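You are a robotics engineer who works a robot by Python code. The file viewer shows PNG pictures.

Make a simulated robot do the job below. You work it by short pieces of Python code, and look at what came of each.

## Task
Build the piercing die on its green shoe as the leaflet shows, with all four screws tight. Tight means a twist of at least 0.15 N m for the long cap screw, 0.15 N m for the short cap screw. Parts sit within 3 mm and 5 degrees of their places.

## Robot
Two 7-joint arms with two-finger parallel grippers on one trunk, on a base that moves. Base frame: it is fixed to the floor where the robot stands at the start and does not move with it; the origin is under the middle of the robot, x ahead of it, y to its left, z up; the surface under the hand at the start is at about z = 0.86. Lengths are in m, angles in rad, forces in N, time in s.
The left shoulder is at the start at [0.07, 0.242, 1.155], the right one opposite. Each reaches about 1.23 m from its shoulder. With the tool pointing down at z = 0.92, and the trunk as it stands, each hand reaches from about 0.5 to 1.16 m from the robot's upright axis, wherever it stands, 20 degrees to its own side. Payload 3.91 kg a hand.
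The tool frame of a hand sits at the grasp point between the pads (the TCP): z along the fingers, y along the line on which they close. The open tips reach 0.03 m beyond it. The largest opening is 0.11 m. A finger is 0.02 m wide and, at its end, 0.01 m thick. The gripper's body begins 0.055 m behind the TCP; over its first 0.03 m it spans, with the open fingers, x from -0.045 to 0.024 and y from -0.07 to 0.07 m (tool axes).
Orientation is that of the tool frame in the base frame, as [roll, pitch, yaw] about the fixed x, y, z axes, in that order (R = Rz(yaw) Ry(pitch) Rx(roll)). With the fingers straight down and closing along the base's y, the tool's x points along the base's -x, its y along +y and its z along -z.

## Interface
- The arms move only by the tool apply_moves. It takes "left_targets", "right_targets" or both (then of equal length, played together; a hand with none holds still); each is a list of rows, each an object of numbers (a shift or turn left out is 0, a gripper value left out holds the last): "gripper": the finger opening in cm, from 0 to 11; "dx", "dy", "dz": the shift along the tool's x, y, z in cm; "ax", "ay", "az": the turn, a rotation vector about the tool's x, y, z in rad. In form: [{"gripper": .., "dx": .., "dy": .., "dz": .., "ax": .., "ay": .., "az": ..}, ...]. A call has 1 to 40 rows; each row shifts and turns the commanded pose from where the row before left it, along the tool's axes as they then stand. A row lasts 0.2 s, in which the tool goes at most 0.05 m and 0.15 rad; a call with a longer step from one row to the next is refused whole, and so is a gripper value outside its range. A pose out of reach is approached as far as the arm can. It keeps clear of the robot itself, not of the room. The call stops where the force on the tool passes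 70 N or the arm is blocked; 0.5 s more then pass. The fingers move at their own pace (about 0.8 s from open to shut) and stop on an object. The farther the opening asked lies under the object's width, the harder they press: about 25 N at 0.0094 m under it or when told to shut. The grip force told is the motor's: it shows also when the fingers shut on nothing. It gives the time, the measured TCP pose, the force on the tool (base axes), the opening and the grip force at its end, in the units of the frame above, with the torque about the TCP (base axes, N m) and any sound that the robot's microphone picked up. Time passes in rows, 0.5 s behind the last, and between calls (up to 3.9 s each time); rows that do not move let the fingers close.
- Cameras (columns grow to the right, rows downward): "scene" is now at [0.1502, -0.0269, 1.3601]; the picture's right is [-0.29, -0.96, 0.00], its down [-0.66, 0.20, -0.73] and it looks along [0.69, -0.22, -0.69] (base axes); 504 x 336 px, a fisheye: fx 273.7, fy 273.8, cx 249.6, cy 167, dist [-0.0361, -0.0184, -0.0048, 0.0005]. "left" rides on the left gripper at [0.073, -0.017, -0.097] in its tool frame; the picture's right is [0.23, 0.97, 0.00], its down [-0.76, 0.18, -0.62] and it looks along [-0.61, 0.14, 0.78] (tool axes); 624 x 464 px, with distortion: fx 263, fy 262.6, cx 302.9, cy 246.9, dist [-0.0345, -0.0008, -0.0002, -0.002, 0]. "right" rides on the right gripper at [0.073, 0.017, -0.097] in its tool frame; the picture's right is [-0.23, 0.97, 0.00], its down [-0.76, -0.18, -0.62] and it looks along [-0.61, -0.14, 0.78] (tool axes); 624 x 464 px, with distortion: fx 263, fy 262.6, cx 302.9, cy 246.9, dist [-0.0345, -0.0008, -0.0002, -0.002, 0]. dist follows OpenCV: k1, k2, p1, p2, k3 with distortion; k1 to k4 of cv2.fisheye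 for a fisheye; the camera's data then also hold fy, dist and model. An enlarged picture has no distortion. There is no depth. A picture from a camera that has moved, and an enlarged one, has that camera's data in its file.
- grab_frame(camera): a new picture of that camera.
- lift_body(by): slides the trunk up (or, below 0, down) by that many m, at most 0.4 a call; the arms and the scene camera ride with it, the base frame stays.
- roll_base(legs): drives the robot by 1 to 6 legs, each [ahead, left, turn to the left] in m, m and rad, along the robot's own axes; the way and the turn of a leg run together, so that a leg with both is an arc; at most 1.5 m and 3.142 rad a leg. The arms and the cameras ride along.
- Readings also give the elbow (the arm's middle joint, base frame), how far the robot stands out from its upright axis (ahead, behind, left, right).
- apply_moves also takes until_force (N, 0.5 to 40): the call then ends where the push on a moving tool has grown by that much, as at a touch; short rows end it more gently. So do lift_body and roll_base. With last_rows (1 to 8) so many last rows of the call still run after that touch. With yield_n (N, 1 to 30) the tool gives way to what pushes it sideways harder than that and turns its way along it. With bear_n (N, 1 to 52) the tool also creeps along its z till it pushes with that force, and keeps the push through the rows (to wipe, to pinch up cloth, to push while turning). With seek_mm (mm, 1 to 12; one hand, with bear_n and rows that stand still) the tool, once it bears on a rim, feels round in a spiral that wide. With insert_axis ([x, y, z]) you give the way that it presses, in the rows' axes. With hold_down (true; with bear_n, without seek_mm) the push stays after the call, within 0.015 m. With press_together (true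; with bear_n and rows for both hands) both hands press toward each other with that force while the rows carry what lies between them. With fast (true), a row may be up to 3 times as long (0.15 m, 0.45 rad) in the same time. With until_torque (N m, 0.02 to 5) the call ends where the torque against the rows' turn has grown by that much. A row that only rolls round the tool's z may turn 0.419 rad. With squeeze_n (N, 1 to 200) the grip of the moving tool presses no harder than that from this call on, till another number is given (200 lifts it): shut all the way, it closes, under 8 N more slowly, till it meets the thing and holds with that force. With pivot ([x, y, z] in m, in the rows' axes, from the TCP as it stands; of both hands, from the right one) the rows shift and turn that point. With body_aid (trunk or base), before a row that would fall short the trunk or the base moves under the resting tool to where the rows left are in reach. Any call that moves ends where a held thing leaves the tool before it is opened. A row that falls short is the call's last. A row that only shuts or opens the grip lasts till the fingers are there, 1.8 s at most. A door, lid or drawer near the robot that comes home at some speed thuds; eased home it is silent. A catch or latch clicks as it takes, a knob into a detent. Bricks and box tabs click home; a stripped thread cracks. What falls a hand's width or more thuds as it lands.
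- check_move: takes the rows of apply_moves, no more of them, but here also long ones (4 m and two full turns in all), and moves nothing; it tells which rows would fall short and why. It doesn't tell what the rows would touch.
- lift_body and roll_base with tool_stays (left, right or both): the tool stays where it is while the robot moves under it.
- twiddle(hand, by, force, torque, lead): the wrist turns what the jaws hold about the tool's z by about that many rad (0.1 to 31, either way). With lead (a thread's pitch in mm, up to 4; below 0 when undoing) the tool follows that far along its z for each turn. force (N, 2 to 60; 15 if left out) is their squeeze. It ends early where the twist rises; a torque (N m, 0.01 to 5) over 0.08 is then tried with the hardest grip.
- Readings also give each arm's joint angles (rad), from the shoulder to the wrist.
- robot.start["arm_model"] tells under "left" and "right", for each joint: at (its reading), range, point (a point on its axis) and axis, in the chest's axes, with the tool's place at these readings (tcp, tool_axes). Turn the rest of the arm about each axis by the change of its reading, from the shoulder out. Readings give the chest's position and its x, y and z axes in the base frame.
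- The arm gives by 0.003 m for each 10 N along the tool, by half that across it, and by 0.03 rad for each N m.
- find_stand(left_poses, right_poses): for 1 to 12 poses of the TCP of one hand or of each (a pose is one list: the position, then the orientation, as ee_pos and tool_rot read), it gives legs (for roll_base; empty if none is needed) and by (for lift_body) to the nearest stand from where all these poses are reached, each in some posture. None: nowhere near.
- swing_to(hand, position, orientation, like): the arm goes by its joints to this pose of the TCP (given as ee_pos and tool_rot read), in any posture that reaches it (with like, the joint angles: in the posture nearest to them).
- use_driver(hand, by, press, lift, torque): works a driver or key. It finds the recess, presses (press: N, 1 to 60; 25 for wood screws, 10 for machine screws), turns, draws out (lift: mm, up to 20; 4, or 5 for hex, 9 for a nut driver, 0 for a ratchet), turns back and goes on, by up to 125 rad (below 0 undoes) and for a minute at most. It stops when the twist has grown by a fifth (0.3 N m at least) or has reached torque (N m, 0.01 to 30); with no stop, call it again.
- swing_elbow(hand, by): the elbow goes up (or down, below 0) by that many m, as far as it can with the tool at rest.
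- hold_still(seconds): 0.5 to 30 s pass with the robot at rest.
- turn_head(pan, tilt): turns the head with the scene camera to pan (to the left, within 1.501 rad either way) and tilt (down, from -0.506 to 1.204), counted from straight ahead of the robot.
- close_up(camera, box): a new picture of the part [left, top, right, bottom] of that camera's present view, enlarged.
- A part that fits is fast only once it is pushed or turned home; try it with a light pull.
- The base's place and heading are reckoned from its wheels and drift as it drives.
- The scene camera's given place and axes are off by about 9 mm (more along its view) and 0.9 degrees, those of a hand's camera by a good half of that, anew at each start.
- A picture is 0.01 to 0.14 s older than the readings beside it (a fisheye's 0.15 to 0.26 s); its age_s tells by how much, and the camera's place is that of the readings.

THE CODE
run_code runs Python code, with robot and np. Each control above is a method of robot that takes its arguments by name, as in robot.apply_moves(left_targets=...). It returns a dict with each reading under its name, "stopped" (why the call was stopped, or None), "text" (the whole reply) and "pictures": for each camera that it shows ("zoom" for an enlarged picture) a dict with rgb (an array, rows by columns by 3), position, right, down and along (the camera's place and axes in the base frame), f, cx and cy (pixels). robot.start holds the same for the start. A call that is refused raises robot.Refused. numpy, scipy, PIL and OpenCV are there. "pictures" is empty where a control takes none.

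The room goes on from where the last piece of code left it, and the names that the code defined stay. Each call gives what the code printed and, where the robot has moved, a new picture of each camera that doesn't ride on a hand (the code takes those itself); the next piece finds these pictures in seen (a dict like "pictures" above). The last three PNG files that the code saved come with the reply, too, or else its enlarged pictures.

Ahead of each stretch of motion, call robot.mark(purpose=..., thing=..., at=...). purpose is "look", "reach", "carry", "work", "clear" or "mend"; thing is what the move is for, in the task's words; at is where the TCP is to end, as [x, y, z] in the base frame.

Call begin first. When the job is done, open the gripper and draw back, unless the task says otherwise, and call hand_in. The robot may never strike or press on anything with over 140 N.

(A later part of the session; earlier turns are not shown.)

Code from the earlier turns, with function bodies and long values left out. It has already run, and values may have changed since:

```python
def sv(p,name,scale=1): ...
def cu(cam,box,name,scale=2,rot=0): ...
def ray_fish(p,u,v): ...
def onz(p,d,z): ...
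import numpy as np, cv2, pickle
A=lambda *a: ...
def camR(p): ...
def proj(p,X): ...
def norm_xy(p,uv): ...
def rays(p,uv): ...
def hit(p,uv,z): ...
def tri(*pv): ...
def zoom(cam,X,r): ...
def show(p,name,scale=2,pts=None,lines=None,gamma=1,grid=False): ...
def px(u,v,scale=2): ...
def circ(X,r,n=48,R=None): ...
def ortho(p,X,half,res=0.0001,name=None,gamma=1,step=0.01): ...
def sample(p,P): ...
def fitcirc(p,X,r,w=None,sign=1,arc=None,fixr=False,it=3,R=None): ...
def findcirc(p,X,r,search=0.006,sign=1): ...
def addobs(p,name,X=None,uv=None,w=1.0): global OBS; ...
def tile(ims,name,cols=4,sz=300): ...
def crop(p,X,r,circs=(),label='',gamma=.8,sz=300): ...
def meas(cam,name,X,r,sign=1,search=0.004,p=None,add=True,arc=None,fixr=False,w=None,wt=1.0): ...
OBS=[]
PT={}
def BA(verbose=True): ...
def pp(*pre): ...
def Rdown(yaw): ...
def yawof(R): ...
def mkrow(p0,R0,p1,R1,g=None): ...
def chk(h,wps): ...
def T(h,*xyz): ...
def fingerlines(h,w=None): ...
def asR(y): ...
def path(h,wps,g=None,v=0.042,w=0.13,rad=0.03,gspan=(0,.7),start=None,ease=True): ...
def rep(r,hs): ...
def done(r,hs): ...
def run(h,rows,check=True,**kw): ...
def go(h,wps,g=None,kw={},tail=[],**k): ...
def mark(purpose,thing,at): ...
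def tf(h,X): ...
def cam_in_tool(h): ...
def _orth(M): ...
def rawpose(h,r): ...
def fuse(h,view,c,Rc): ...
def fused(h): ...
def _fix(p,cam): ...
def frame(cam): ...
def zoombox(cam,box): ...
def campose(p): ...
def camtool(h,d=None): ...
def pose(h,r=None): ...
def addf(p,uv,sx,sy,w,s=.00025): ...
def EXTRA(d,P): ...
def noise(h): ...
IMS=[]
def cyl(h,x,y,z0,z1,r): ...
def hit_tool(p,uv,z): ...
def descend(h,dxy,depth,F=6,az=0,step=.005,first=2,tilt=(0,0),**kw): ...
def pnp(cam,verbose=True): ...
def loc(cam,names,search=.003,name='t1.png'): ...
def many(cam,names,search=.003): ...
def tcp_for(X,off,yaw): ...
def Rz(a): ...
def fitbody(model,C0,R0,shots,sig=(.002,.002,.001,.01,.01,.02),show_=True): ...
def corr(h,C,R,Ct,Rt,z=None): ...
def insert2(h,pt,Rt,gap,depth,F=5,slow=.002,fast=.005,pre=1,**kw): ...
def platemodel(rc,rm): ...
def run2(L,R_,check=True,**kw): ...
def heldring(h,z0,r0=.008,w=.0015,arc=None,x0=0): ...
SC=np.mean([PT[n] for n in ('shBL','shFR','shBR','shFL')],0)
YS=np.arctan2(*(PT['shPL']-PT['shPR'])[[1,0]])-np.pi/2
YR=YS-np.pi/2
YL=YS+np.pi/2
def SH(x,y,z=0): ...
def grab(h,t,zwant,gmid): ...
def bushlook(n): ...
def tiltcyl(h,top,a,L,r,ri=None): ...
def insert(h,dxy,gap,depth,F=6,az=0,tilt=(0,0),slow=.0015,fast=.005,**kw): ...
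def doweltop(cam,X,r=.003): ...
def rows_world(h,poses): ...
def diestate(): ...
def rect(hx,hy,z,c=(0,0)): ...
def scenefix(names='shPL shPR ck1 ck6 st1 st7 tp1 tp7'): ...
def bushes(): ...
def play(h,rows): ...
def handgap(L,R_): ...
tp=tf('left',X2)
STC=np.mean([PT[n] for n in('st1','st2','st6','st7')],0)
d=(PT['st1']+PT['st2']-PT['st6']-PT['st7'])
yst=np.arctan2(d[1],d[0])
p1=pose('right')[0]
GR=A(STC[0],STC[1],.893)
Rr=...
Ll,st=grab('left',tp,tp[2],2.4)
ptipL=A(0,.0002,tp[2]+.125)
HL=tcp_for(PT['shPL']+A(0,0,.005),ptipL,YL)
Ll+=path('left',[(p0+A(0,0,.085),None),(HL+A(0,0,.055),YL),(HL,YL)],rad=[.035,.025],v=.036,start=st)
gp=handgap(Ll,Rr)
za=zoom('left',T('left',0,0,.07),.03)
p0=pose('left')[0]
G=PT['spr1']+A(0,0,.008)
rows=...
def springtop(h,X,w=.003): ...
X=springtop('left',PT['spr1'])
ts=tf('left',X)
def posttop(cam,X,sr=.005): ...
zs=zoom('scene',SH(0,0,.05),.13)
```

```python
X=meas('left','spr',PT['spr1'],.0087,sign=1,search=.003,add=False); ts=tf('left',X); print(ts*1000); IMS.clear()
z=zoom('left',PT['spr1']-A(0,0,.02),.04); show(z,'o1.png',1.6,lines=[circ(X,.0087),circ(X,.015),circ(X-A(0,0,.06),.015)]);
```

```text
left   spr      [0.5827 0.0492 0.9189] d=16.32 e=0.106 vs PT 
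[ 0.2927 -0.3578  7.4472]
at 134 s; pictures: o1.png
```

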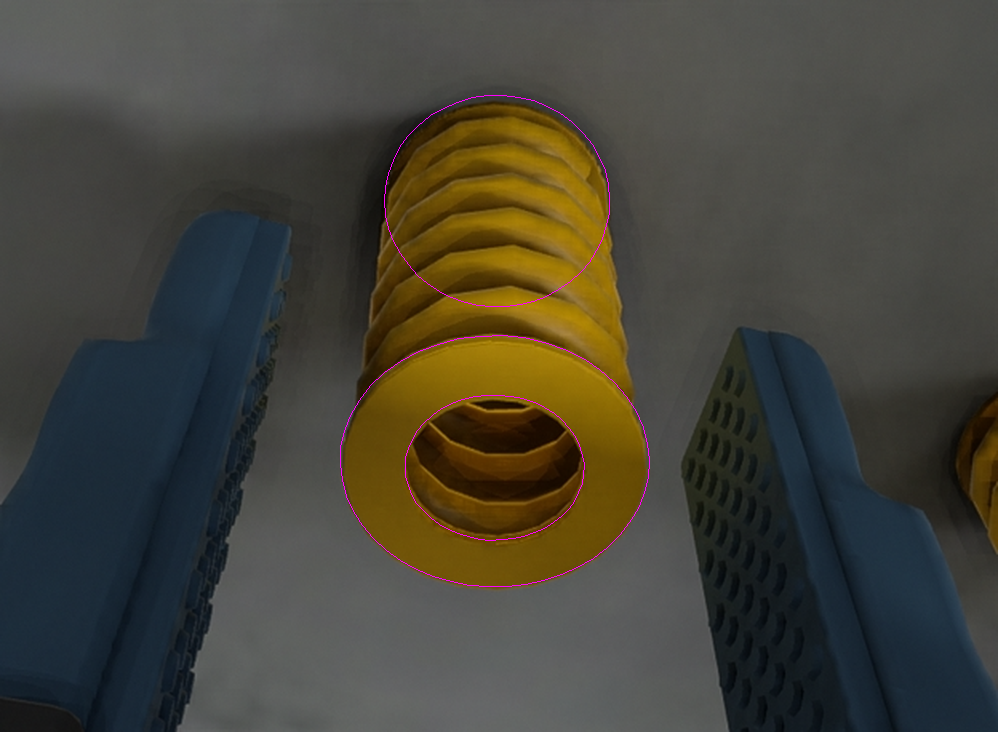

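```python
p0=pose('left')[0]; sb=A(.0002,0,.0674)
TR=SH(0,-.087,.105); TL=SH(0,.087,.105)
H=tcp_for(TR+A(0,0,.005),sb,YL)
rows=[{'gripper':0}]+path('left',[(p0+A(0,0,.15),None),(H+A(0,0,.018),YL),(H,YL)],rad=[.05,.012],v=.038)
gp=handgap(rows,[]); print(gp.min()); assert gp.min()>.01
mark('carry','spring',SH(0,-.087,.0674))
r=run('left',rows)
loc('left','ck6 ck7 ck5 ck1 ck4',.003); noise('left')
X=meas('left','spr',T('left',0,0,.0074),.015,sign=0,search=0,w=.002,add=False); ts=tf('left',X); print('spring top in tool',ts*1000); IMS.clear()
print('post top in tool',tf('left',TR)*1000)
za=zoom('left',T('left',0,0,.06),.045); show(za,'o1.png',2,gamma=.7,lines=cyl('left',ts[0],ts[1],.0074,.0674,.015)+[circ(PT['shPR'],.0082),circ(TR,.006)])
scenefix('ck1 ck6 tp7 tp1 rk1 rk2')
zs=zoom('scene',T('left',0,0,.06),.05); show(zs,'o2.png',2,gamma=.7,lines=cyl('left',ts[0],ts[1],.0074,.0674,.015)+[circ(TR-A(0,0,.003),.008)]);
```

```text
0.06
L p=[ 0.4799 -0.2431  1.0671] yaw=1.3896 lean=(0.0008,-0.0042) F=[0.3, 0.1, -0.3] M=[0.02, 0.0, 0.0] w=0.0293 gf=25.0 q=[ 1.59  0.06 -1.43  1.99 -1.51  1.69  0.18]
  t=137.9 stopped=None {"left joints allow a turn about the tool's z of": [3.142, -2.793]}
  ck6 d=8.50 e=0.014 [-0.31  0.8 ];  ck7 d=8.48 e=0.012 [-0.26  0.83];  ck5 d=8.91 e=0.014 [-0.32  0.84];   ck1 unseen;  ck4 d=8.90 e=0.012 [-0.28  0.91];
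pnp left [-0.09 -0.3  -0.36  1.18 -0.56  0.14] res mm {'ck6': 0.04, 'ck7': 0.02, 'ck5': 0.03, 'ck4': 0.07}
  noise vs best: reading [-0.5 -0.   1.1] [1.4 1.1 0.7] picture [ 0.2  1.1 -1.2] [ 0.9 -0.3  0.2] best lean [ 2.  -5.6] yaw 1.3889
left   spr      [ 0.4804 -0.2438  1.0586] d=30.08 e=0.104 vs PT 
spring top in tool [ 0.6842 -0.1197  7.4039]
post top in tool [-0.1936 -1.0848 73.515 ]
pnp scene [ 0.04  0.01  0.02 -0.03  0.08 -0.  ] res mm {'ck1': 0.02, 'ck6': 0.02, 'tp7': 0.09, 'tp1': 0.06, 'rk1': 0.09, 'rk2': 0.09}
at 138 s; pictures: scene, t1.png, o1.png, o2.png
```

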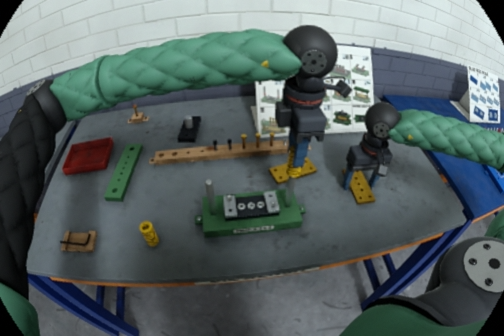

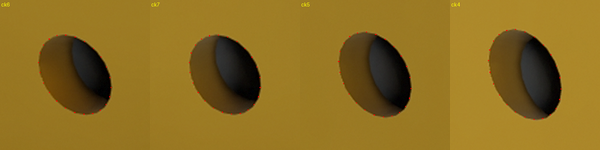

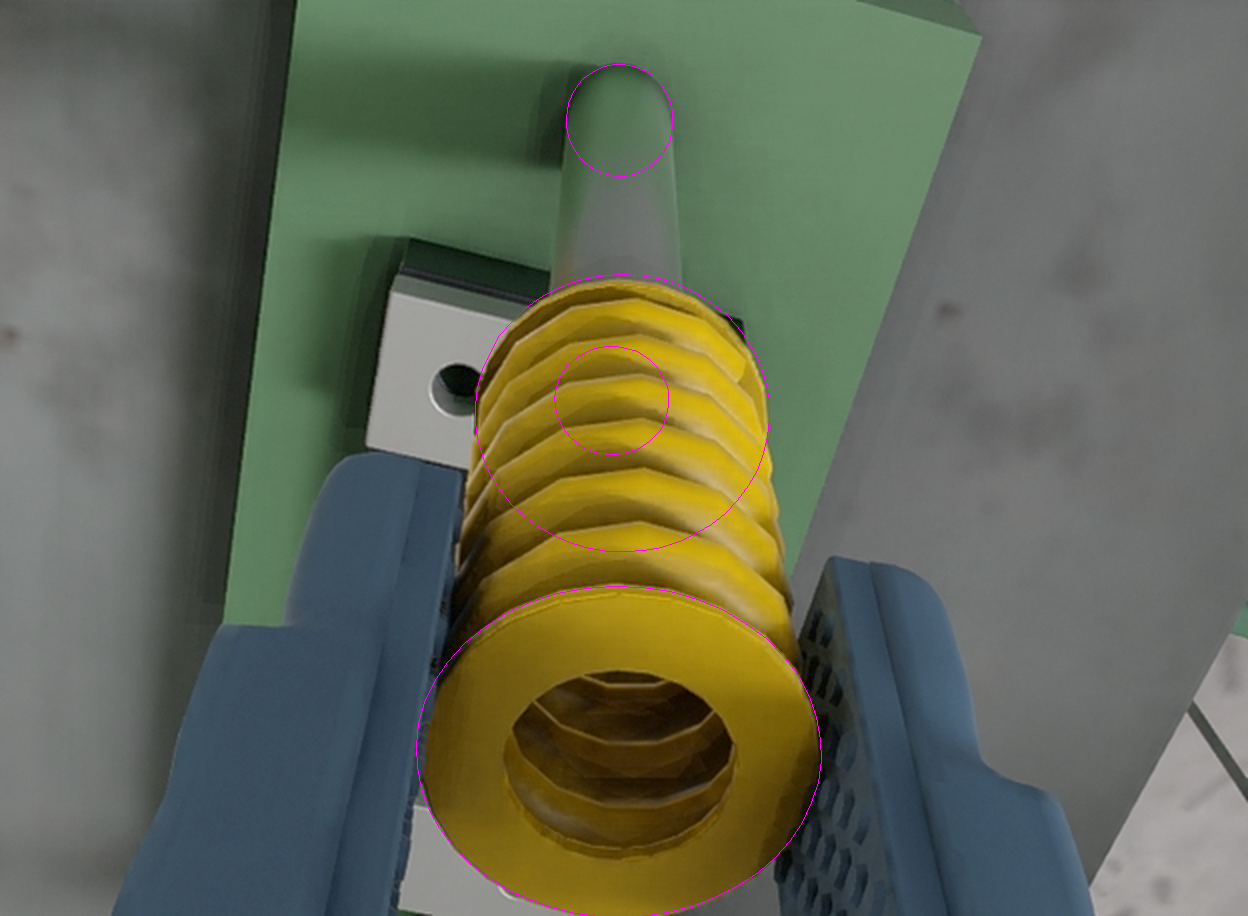

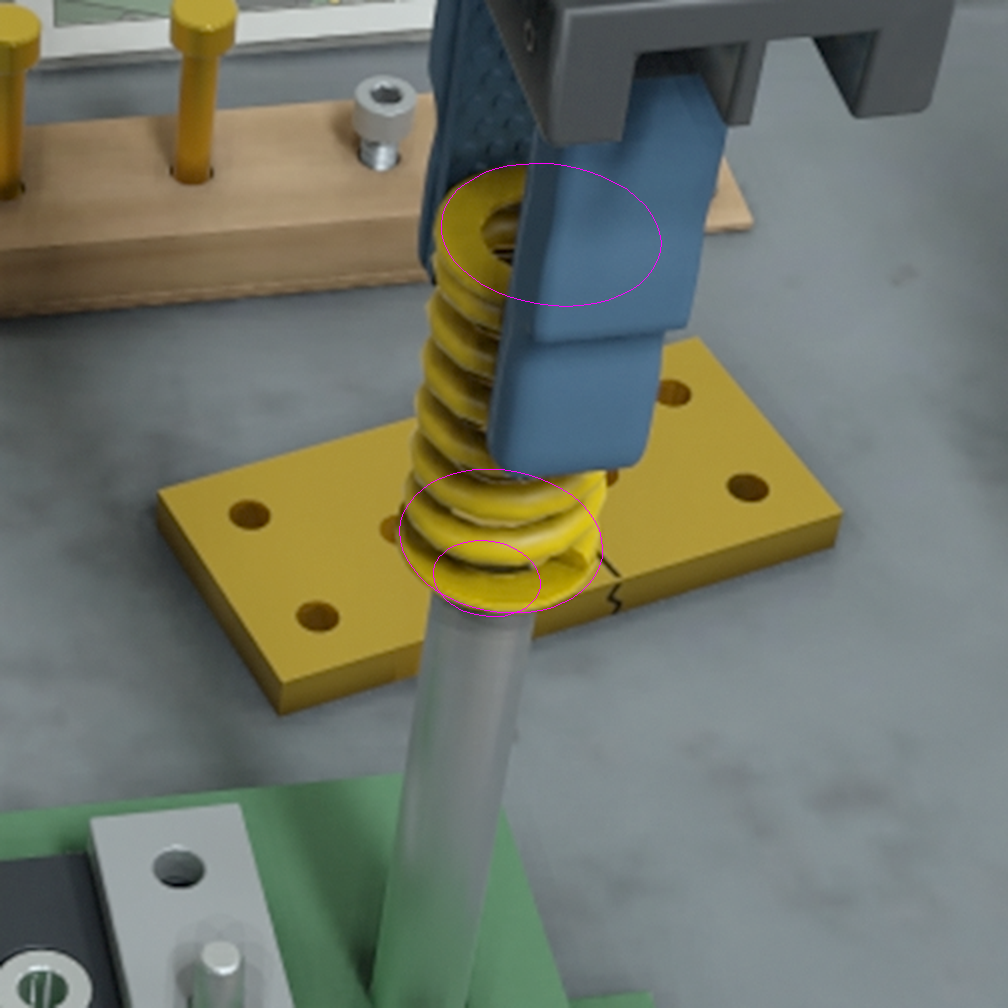

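```python
def vdrop(h,dxy,gap,depth,F=6,slow=.002,fast=.005,past=.003,side=None,**kw):
    """shift in the tool's x,y, then go straight down (base frame) with the orientation kept"""
    p,R=pose(h); pt=p+R@A(dxy[0],dxy[1],0); P=[(pt,R),(pt-A(0,0,.0004),R)]
    n=int(np.ceil((gap+past)/slow)); P+=[(pt-A(0,0,.0004+(gap+past-.0004)*(i+1)/n),R) for i in range(n)]
    n=int(np.ceil((depth-past)/fast)); side=np.zeros(3) if side is None else side
    P+=[(pt-A(0,0,gap+past+(depth-past)*(i+1)/n)+side*min(1,(i+1)/max(1,n-2)),R) for i in range(n)]
    return run(h,rows_world(h,P),until_force=F,**kw)
r=vdrop('left',(-.0004,-.001),.006,.110,F=7,slow=.0025)
print('spring foot above shoe',pose('left')[0][2]-.0674-SC[2])
zs=zoom('scene',SH(0,-.087,.05),.06); show(zs,'o2.png',1.4,gamma=.7);
```

```text
L p=[ 0.4836 -0.244   0.9549] yaw=1.3876 lean=(-0.0029,-0.0015) F=[-3.1, 0.9, -0.7] M=[-0.01, 0.17, 0.02] w=0.0293 gf=24.9 q=[ 1.48  0.07 -1.56  1.99 -1.66  1.61  0.16]
  t=144.2 stopped=stopped in row 28 (left hand): the force on the tool changed by as much as was asked; the commanded pose now lies on the row's line, as far along as the tool got {"left joints allow a turn about the tool's z of": [3.142, -2.967], 'stopped in row 28 (left hand)': "the force on the tool changed by as much as was asked; the commanded pose now lies on the row's line, as far along as the tool got"}
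spring foot above shoe -0.0003786862499360888
at 144 s; pictures: scene, o2.png
```

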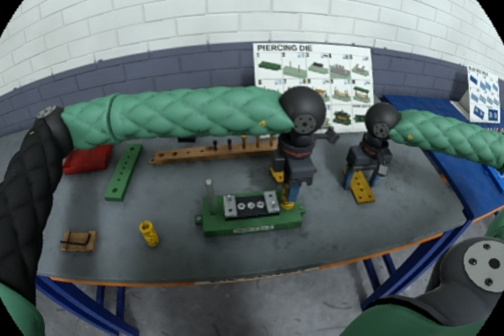

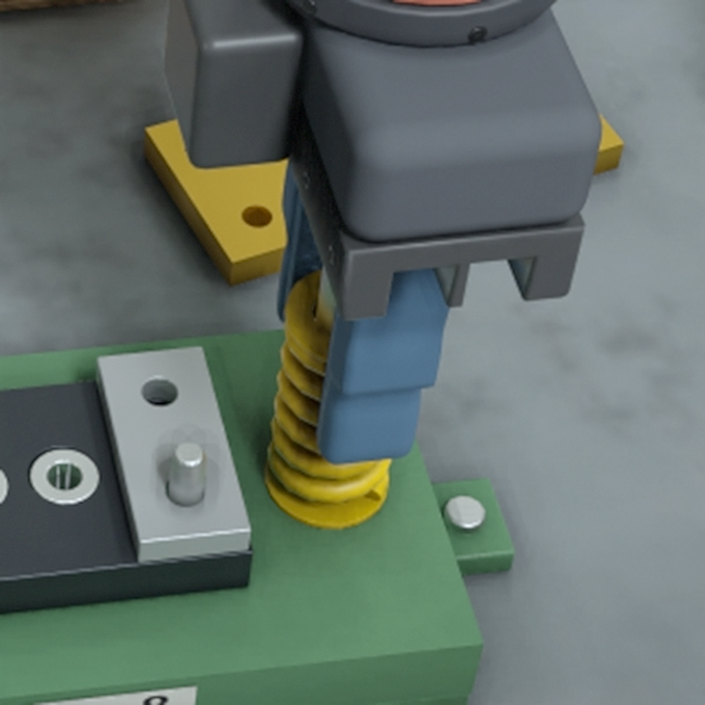

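```python
p0=pose('left')[0]; G=PT['spr2']+A(0,0,.008)
mark('clear','spring',p0+A(0,0,.09))
rows=[{'gripper':4.8}]+path('left',[(p0+A(0,0,.095),None),(A(G[0],G[1],1.05),YL),(G,YL)],rad=[.03,.05])
mark('reach','spring',G)
r=run('left',rows)
X=meas('left','spr',PT['spr2'],.0087,sign=1,search=.004,add=False); X=meas('left','spr',X,.015,sign=0,search=0,w=.001,add=False); ts=tf('left',X); print(ts*1000); IMS.clear()
z=zoom('left',PT['spr2']-A(0,0,.02),.04); show(z,'o1.png',1.2,lines=[circ(X,.0087),circ(X,.015),circ(X-A(0,0,.06),.015)])
scenefix('ck1 ck6 st7 tp7 rk1 rk2'); TL=posttop('scene',SH(0,.087,.105)); TR=posttop('scene',SH(0,-.087,.105)); IMS.clear()
```

```text
L p=[0.4953 0.0834 0.9274] yaw=1.3796 lean=(0.0078,0.0005) F=[-0.8, 0.4, -0.1] M=[0.01, 0.0, -0.01] w=0.0482 gf=0.0 q=[ 1.38  0.75 -1.52  2.4  -1.74  1.62 -0.13]
  t=148.1 stopped=None {"left joints allow a turn about the tool's z of": [2.793, -3.142]}
left   spr      [0.4957 0.0821 0.9189] d=16.23 e=0.098 vs PT 
left   spr      [0.4958 0.0822 0.9189] d=30.02 e=0.090 vs PT 
[0.4715 0.4161 8.3095]
pnp scene [-0.05 -0.02 -0.    0.04 -0.08 -0.02] res mm {'ck1': 0.04, 'ck6': 0.06, 'st7': 0.05, 'rk1': 0.06, 'rk2': 0.14}
scene post top [ -0.2   86.89 105.  ] d=12.12 e=0.108
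scene post top [ -0.03 -87.16 105.  ] d=12.18 e=0.075
at 148 s; pictures: scene, o1.png
```

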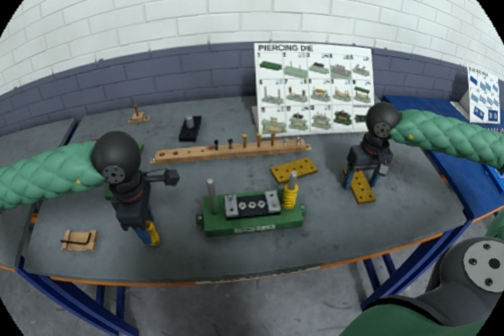

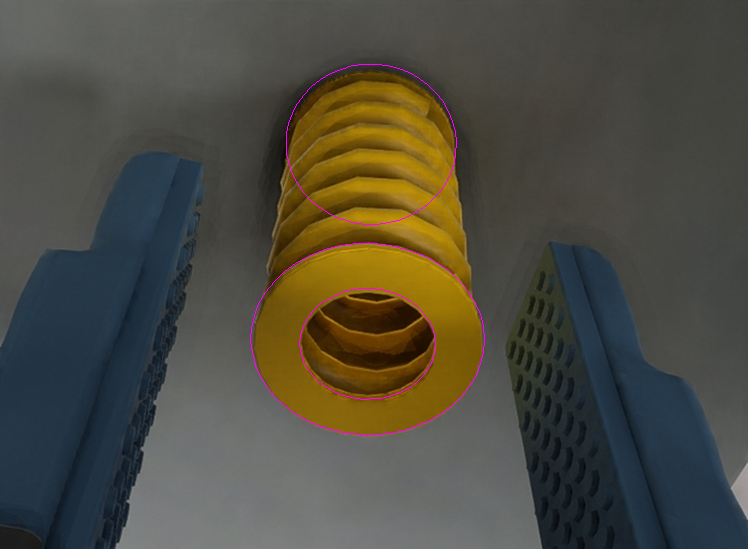

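```python
p0=pose('left')[0]; sb=A(.0002,0,.0682); TL=SH(0,.087,.105)
H=tcp_for(TL+A(0,0,.005),sb,YL)
rows=[{'gripper':0}]+path('left',[(p0+A(0,0,.155),None),(H+A(0,0,.02),YL),(H,YL)],rad=[.05,.012],v=.038)
mark('carry','spring',SH(0,.087,.068))
r=run('left',rows)
loc('left','rk1 rk2 ddB1 ddB2',.003); noise('left')
X=meas('left','spr',T('left',0,0,.0082),.015,sign=0,search=0,w=.002,add=False); ts=tf('left',X); print('spring top in tool',ts*1000); IMS.clear()
print('post top in tool',tf('left',TL)*1000)
za=zoom('left',T('left',0,0,.06),.045); show(za,'o1.png',1.6,gamma=.7,lines=cyl('left',ts[0],ts[1],.0082,.0682,.015)+[circ(PT['shPL'],.0082),circ(TL,.006)])
scenefix('ck1 ck6 tp7 tp1 st7')
zs=zoom('scene',T('left',0,0,.06),.05); show(zs,'o2.png',1.6,gamma=.7,lines=cyl('left',ts[0],ts[1],.0082,.0682,.015)+[circ(TL-A(0,0,.003),.008)]);
```

```text
L p=[ 0.5116 -0.0698  1.0666] yaw=1.3866 lean=(-0.0023,-0.0036) F=[0.4, 0.5, -0.6] M=[-0.02, 0.03, 0.02] w=0.0286 gf=25.2 q=[ 1.58  0.41 -1.41  2.2  -1.47  1.7   0.04]
  t=151.1 stopped=None {"left joints allow a turn about the tool's z of": [2.967, -2.967]}
  rk1 d=9.35 e=0.021 [-1.14  0.07];  rk2 d=9.38 e=0.015 [-1.19  0.08];  ddB1 d=8.50 e=0.010 [-0.84  0.89];  ddB2 d=8.51 e=0.012 [-0.95  0.96];
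pnp left [-0.45 -0.33 -0.54  1.06  0.34 -2.85] res mm {'rk1': 0.05, 'rk2': 0.11, 'ddB1': 0.04, 'ddB2': 0.09}
  noise vs best: reading [-1.1  0.8  0.5] [ 1.2  1.8 -1.7] picture [ 0.2  0.6 -0.8] [ 0.7  1.3 -3.2] best lean [-0.5 -4.9] yaw 1.3882
left   spr      [ 0.5127 -0.0712  1.0579] d=30.08 e=0.070 vs PT 
spring top in tool [ 0.5629 -0.1801  8.2028]
post top in tool [ 1.3397 -1.8312 73.6217]
pnp scene [-0.02 -0.    0.03  0.   -0.03 -0.02] res mm {'ck1': 0.07, 'ck6': 0.08, 'tp7': 0.1, 'tp1': 0.04, 'st7': 0.05}
at 151 s; pictures: scene, t1.png, o1.png, o2.png
```

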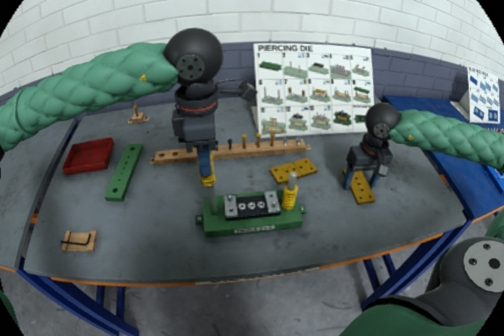

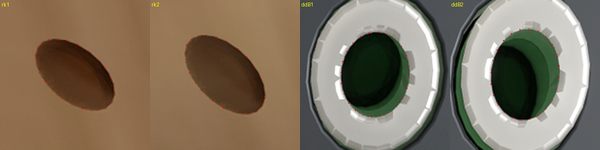

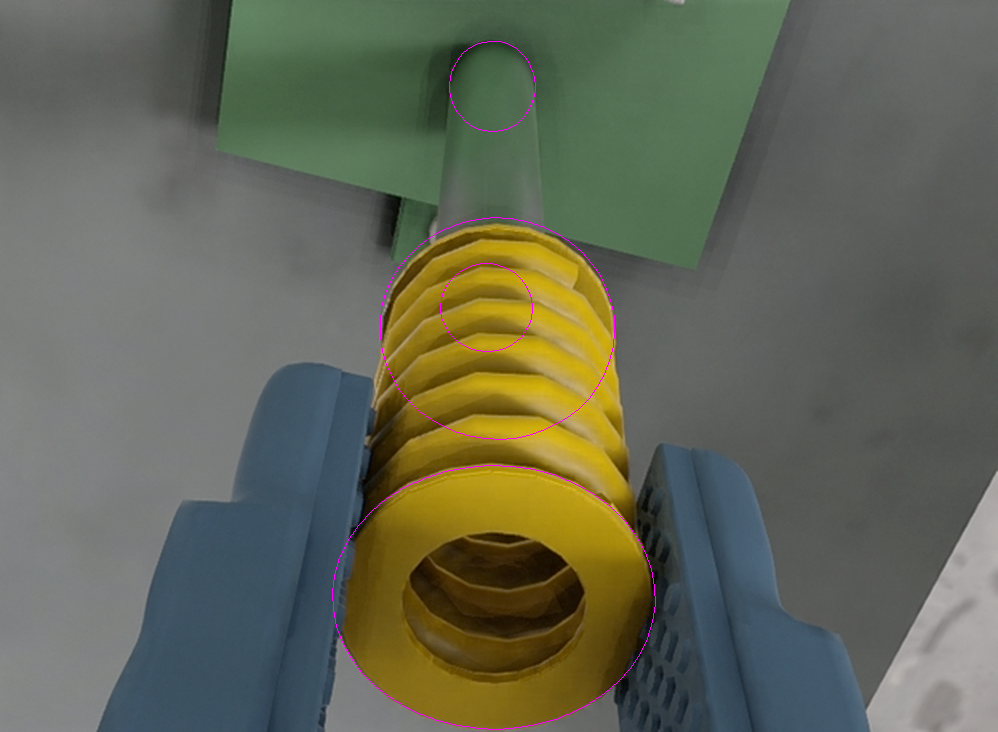

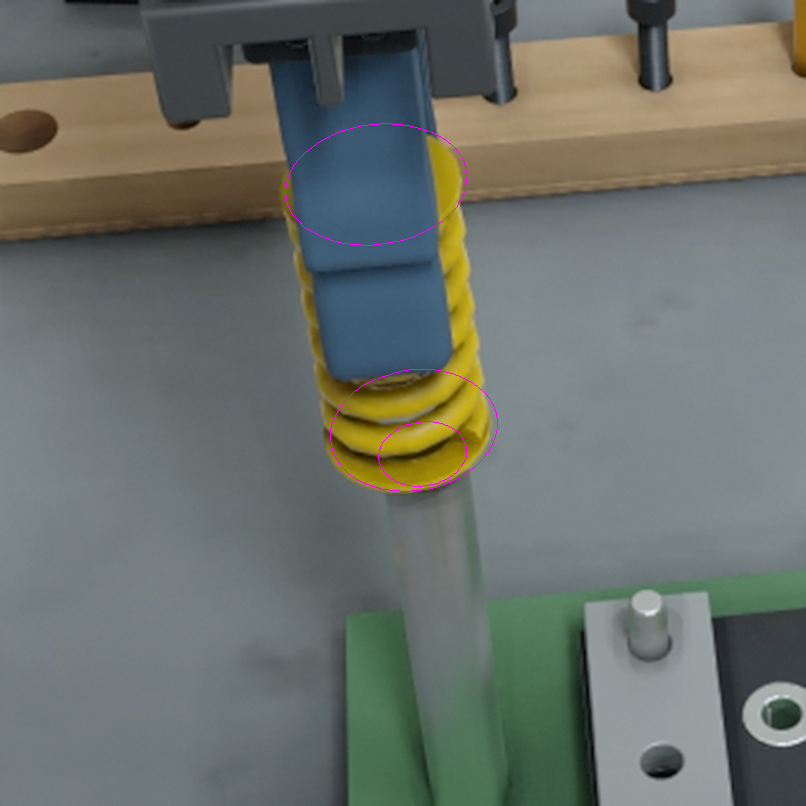

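```python
OBS[:]=[o for o in OBS if o['name'][:2]!='dd']
r=vdrop('left',(.0016,-.0016),.0054,.110,F=7,slow=.0025)
print('spring foot above shoe',pose('left')[0][2]-.0682-SC[2])
zs=zoom('scene',SH(0,.087,.05),.06); show(zs,'o2.png',1.2,gamma=.7)
loc('right','st1 st2 st6 st7 st3 st4 st5',.003); noise('right')
print('stripper in tool',tf('right',STC)*1000, yst-yawof(pose('right')[1]))
show(frame('right'),'o1.png',2);
```

```text
L p=[ 0.5158 -0.0722  0.9563] yaw=1.3886 lean=(-0.0033,-0.0035) F=[0.1, -0.1, -0.9] M=[0.0, -0.02, 0.02] w=0.0285 gf=24.9 q=[ 1.46  0.42 -1.53  2.2  -1.66  1.62  0.03]
  t=157.3 stopped=stopped in row 28 (left hand): the force on the tool changed by as much as was asked; the commanded pose now lies on the row's line, as far along as the tool got {"left joints allow a turn about the tool's z of": [2.967, -2.967], 'stopped in row 28 (left hand)': "the force on the tool changed by as much as was asked; the commanded pose now lies on the row's line, as far along as the tool got"}
spring foot above shoe -0.00011067958105748232
  st1 d=8.62 e=0.017 [ 1.09 -0.65];  st2 d=8.61 e=0.015 [ 1.18 -0.39];  st6 d=8.58 e=0.019 [ 0.07 -0.49];  st7 d=8.59 e=0.017 [ 0.08 -0.11];  st3 d=9.00 e=0.015 [ 0.86 -0.47];  st4 d=8.99 e=0.014 [ 0.58 -0.44];  st5 d=8.99 e=0.015 [ 0.37 -0.32];
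pnp right [ 0.13 -0.64  1.06  0.88  0.02  0.11] res mm {'st1': 0.03, 'st2': 0.04, 'st6': 0.04, 'st7': 0.06, 'st3': 0.03, 'st4': 0.03, 'st5': 0.03}
  noise vs best: reading [-0.5  0.1  0.4] [-1.5 -2.5 -2. ] picture [ 0.1 -0.   2. ] [0.6 1.  2.1] best lean [2.4 0.9] yaw -0.2116
stripper in tool [-0.3849  0.6537 22.4951] 0.0033399144257390823
at 157 s; pictures: scene, o2.png, t1.png, o1.png
```

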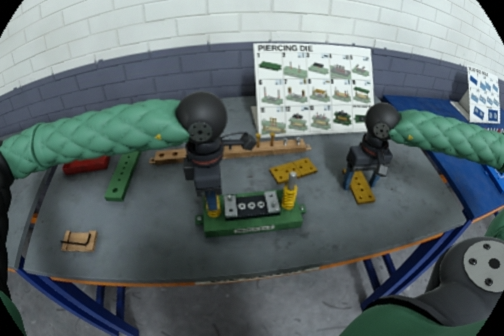

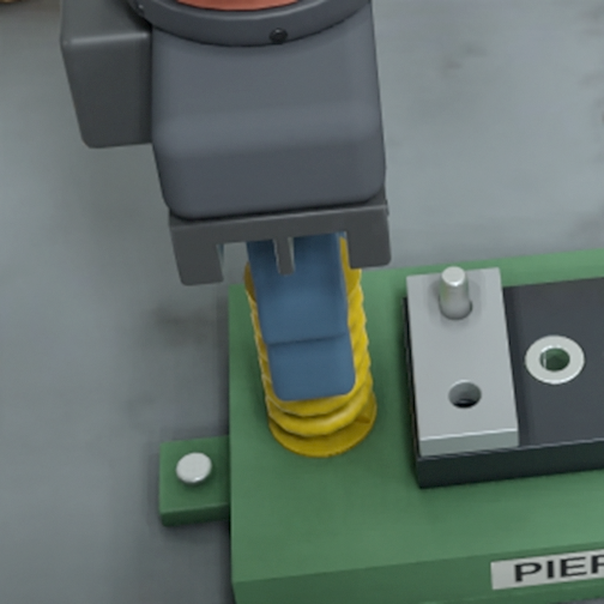

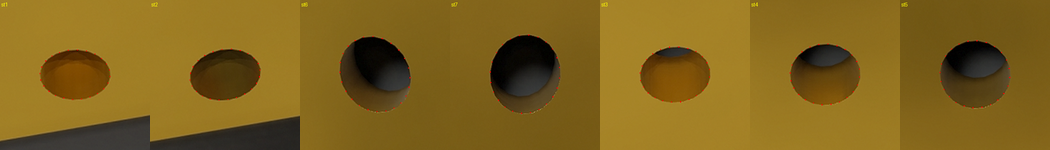

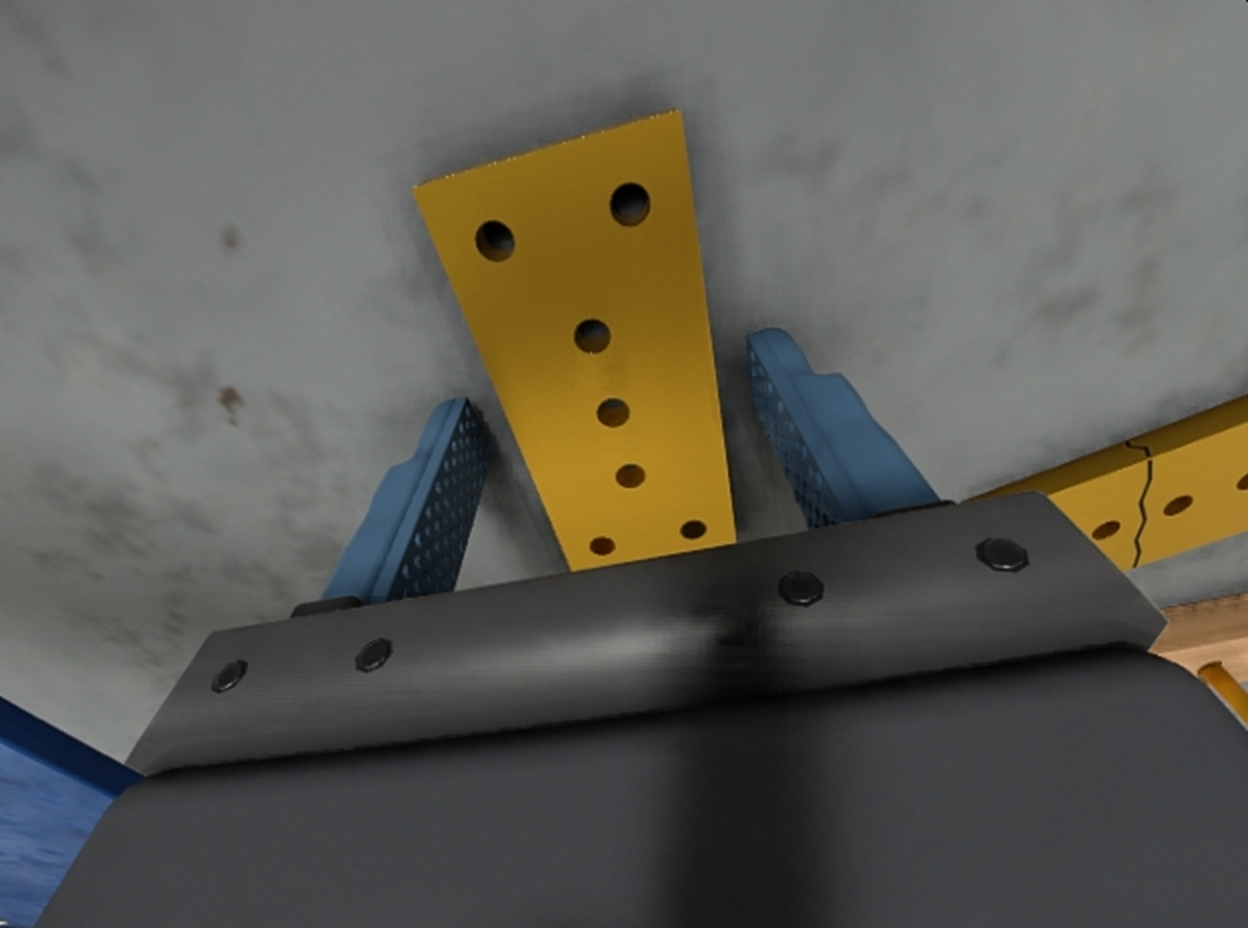

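```python
scenefix('ck1 ck6 tp7 tp1 st7 rk2')
DBL=doweltop('scene',SH(.015,.048,.035)); DFR=doweltop('scene',SH(-.015,-.048,.035))
for n,xy in(('FL',(-.015,.048)),('BR',(.015,-.048))):
    X=meas('scene','x',SH(*xy,.0218),.0042,search=.002,add=False); print('   spacer',n,'off',((X-SH(*xy,.0218))@Rz(YS)*1000).round(2))
IMS.clear()
z=zoom('left',SH(.015,.048,.03),.02); show(z,'o1.png',1.2,gamma=.7,lines=[circ(DBL,.003)])
for i,(n,D) in enumerate((('BL',DBL),('FR',DFR))):
    z=zoom('scene',D,.02); IMS.append(crop(z,D-A(0,0,.005),.014,[circ(D,.003,24),circ(D-A(0,0,.0015),.004,24),circ(A(*SH(.015 if i==0 else -.015,.048 if i==0 else -.048)[:2],SC[2]+.0218),.004,24)],n,sz=600))
tile(IMS,'t1.png',2,600); IMS.clear()
for n in('hL1','hL2'): meas('scene',n,PT[n],.0034,search=.002,add=False)
z=zoom('scene',PT['hL1']-A(0,.02,.015),.03); show(z,'o2.png',1.6,gamma=.5); IMS.clear()
```

```text
pnp scene [ 0.09  0.04 -0.04 -0.08  0.17  0.01] res mm {'ck1': 0.15, 'ck6': 0.1, 'tp1': 0.05, 'st7': 0.19}
scene dowel top [16.06 47.69 35.  ] d=6.19 e=0.083
scene dowel top [-13.7  -47.97  35.  ] d=6.21 e=0.098
scene  x        [ 0.4926 -0.1084  0.9093] d=8.58 e=0.066 vs PT 
   spacer FL off [ 0.53 -0.21  0.  ]
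scene  x        [ 0.5044 -0.2076  0.9093] d=8.56 e=0.072 vs PT 
   spacer BR off [0.68 0.52 0.  ]
scene  hL1      [ 0.7389 -0.1294  0.911 ] d=7.78 e=0.297 vs PT [1.79 2.   0.  ]
scene  hL2      [ 0.7325 -0.1732  0.911 ] d=6.16 e=0.220 vs PT [ 3.44 -1.3   0.  ]
at 157 s; pictures: o1.png, t1.png, o2.png
```

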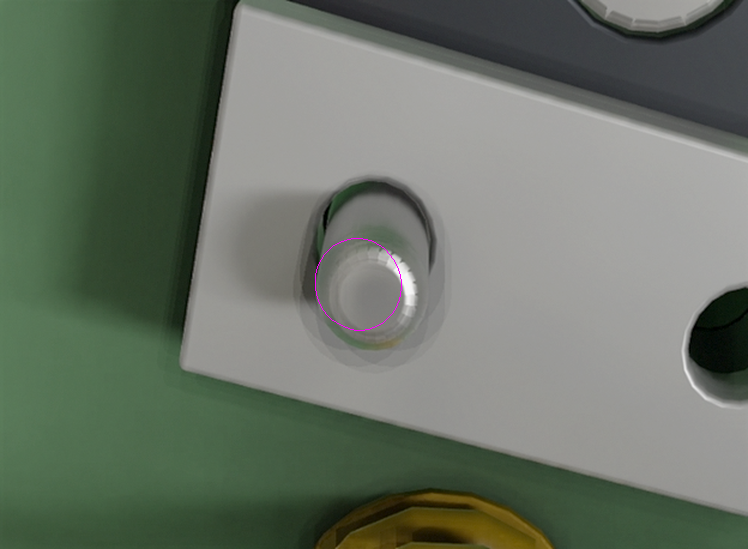

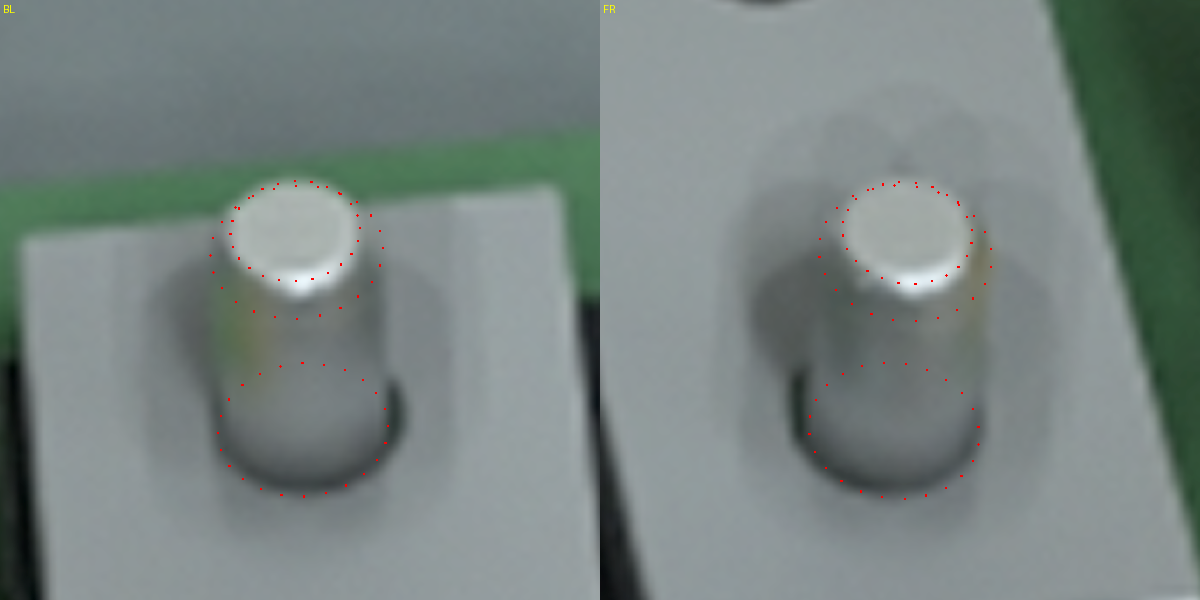

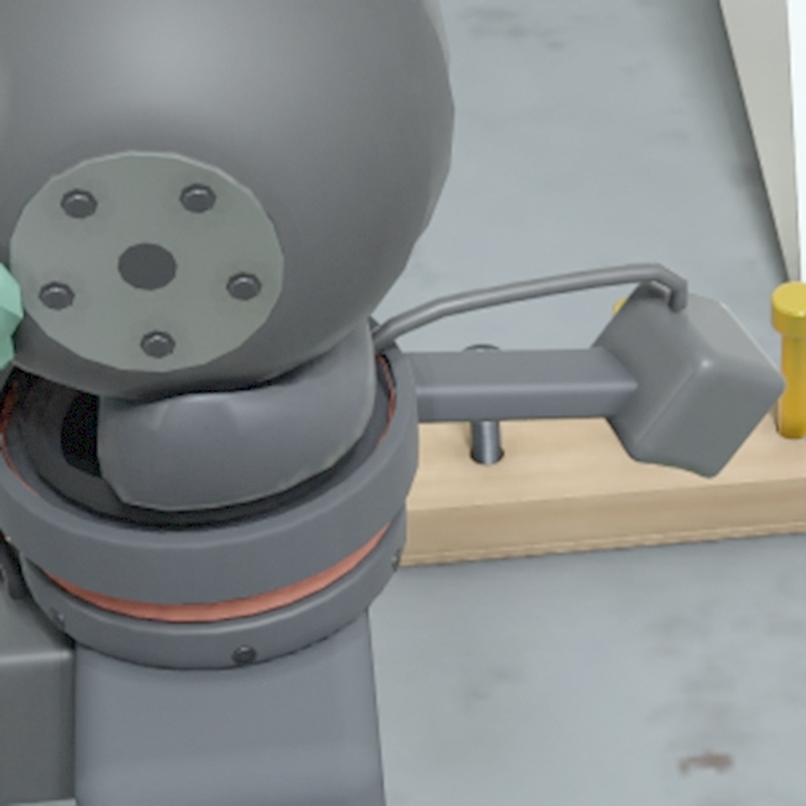

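```python
DBL=SH(.0153,.0477,.036); DFR=SH(-.01445,-.0479,.036)
p0=pose('left')[0]; GL=PT['hL1']+A(0,0,.0245); print(PT['hL1'])
Ll=[{'gripper':4.8}]+path('left',[(p0+A(0,0,.095),None),(GL+A(-.02,0.01,.10),YL),(GL,YL)],rad=[.03,.05],g=2.6,gspan=(.5,1))
p1,R1=pose('right'); HR=(DBL+DFR)/2+A(0,0,.004+.0325)
Rr=[dict(dx=-.04,dy=.06,az=-.003,gripper=0.),{'gripper':0}]+path('right',[(p1+A(0,0,.09),None),(A(.49,-.36,1.06),yst-.8),(A(HR[0],HR[1],1.06),YR),(HR,YR)],rad=[.04,.05,.04],v=.038,start=(p1+R1@A(-.0004,.0006,0),R1@Rz(-.003)))
gp=handgap(Ll,Rr); print(gp); assert gp.min()>.01
def sweep(h,rows,pts):
    return np.array([[p+R@A(*q) for q in pts] for p,R in play(h,rows)])
W=sweep('right',Rr,[(x,y,.0325) for x in np.linspace(-.062,.062,9) for y in(-.028,0,.028)])
for q in W:
    d=min(np.hypot(*(q[:,:2]-SH(0,s*.087)[:2]).T).min() for s in(1,-1)); 
    if q[:,2].min()<1.005: assert d>.02,(d,q[0])
mark('carry','stripper plate',SH(0,0,.0218+.0325))
r=run2(Ll,Rr)
show(frame('right'),'o1.png',2,gamma=.8); show(frame('left'),'o2.png',1.5,gamma=.7);
```

```text
[ 0.7371 -0.1314  0.911 ]
[0.212 0.211 0.21  0.21  0.207 0.196 0.185 0.175 0.172 0.171 0.169 0.168 0.161 0.148 0.131 0.115 0.102 0.094 0.092 0.088 0.083 0.082]
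L p=[ 0.7357 -0.1315  0.9356] yaw=1.3786 lean=(-0.0043,0.0019) F=[0.7, 0.0, 0.1] M=[-0.01, 0.0, 0.01] w=0.0262 gf=0.1 q=[ 1.46  0.28 -1.53  1.66 -1.68  1.59 -0.38]
R p=[ 0.4995 -0.1575  0.9593] yaw=-1.7596 lean=(-0.0021,-0.0026) F=[1.0, 0.5, -5.6] M=[0.04, -0.01, 0.01] w=0.0557 gf=24.9 q=[ 1.27  0.9  -1.33  2.44 -1.69  1.72  0.12]
  t=162.1 stopped=None {"left joints allow a turn about the tool's z of": [2.618, -3.491], "right joints allow a turn about the tool's z of": [2.967, -2.967]}
at 162 s; pictures: scene, o1.png, o2.png
```

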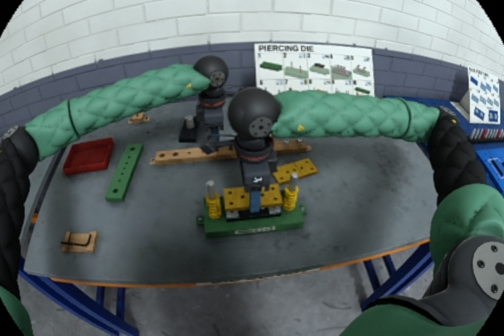

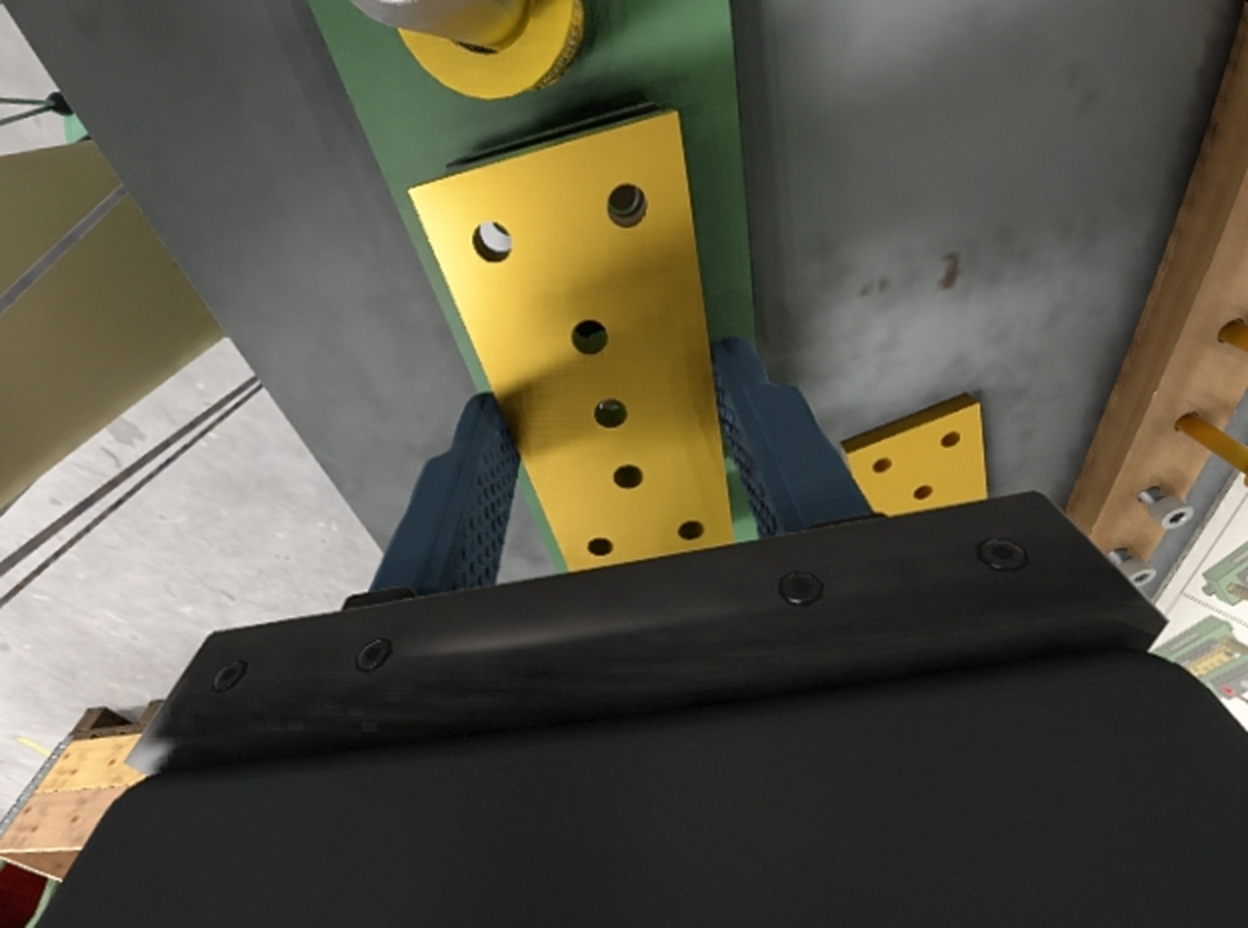

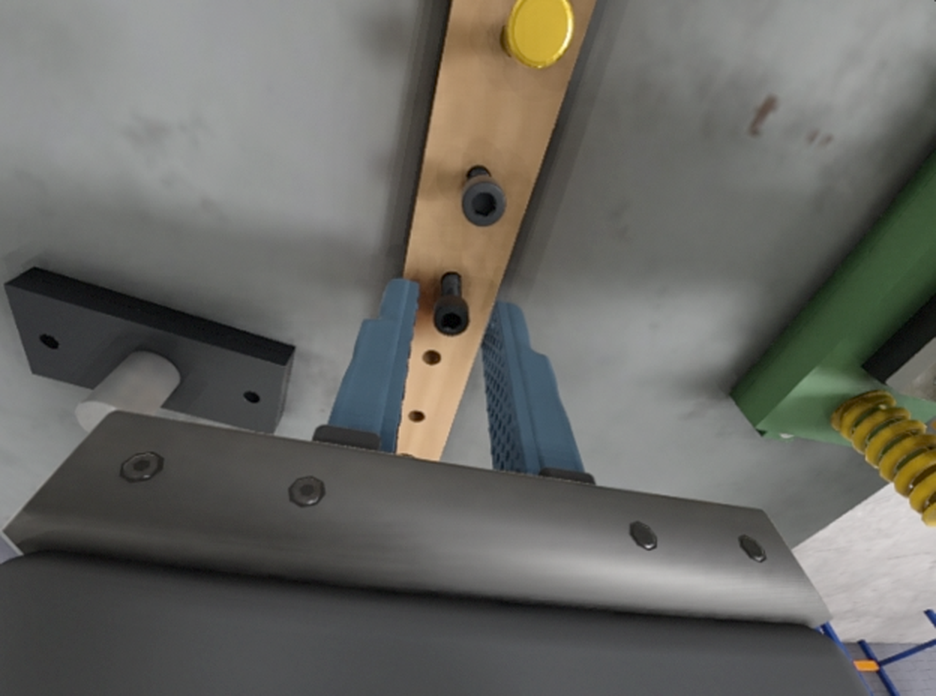

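```python
loc('right','ck6 ck7 ck5',.003,None); noise('right')
scenefix('ck1 ck2 ck3 tp7 tp1 sL1 rk1')
p,R=pose('right'); Rb=R@Rdown(-np.pi/2).T
STM=platemodel(.00426,.00447)
C,Rp=fitbody(STM,p+R@A(0,0,.0225),Rb,[('right','BL FL BR FR C1 C2 C3',1,.002,None),('scene','BL FL BR FR C1',1,.002,None)])
print('in tool',tf('right',C)*1000,'vs shoe',(C-SC)@Rz(YS)*1000,'yaw err',np.arctan2(Rp[1,0],Rp[0,0])-YS)
hb=C+Rp@A(.015,.048,-.010); hf=C+Rp@A(-.015,-.048,-.010)
print('BL',(DBL-hb)@Rz(YS)*1000,'FR',(DFR-hf)@Rz(YS)*1000)
z=zoom('right',hb,.008); show(z,'o1.png',1.6,gamma=.5,lines=[circ(DBL,.003),circ(hb,.00426),circ(hb+A(0,0,.01),.00426)]);
```

```text
ck6 d=8.52 e=0.018 [0.53 0.44];  ck7 d=8.52 e=0.015 [0.63 0.45];  ck5 d=8.91 e=0.017 [0.59 0.46];
pnp right [-0.28  0.3   0.12 -0.64 -0.72  0.33] res mm {'ck6': 0.03, 'ck7': 0.05, 'ck5': 0.01}
  noise vs best: reading [ 0.3  0.2 -0.2] [-0.1 -0.3 -1.2] picture [ 0.8  0.2 -0.1] [ 1.  -0.8  2.7] best lean [-2.4 -2.6] yaw -1.7584
pnp scene [-0.05 -0.03  0.04  0.05 -0.08 -0.02] res mm {'ck1': 0.15, 'ck2': 0.11, 'ck3': 0.19, 'tp7': 0.14, 'tp1': 0.05, 'rk1': 0.06}
body at [ 0.499  -0.1582  0.937 ] yaw -0.1848 up [ 3.6 -0. ] res {'rFL': 0.0, 'rBR': 0.03, 'rFR': 0.02, 'rC1': 0.0, 'rC2': 0.03, 'rC3': 0.02, 'sBL': 0.03, 'sFL': 0.03, 'sBR': 0.06, 'sFR': 0.07, 'sC1': 0.01}
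in tool [-0.4575 -0.0716 22.4997] vs shoe [ 1.093   0.0213 49.5593] yaw err 0.003307624948433452
BL [-0.5985 -0.364  -3.4748] FR [-0.6666  0.1347 -3.6438]
at 162 s; pictures: t2.png, o1.png
```

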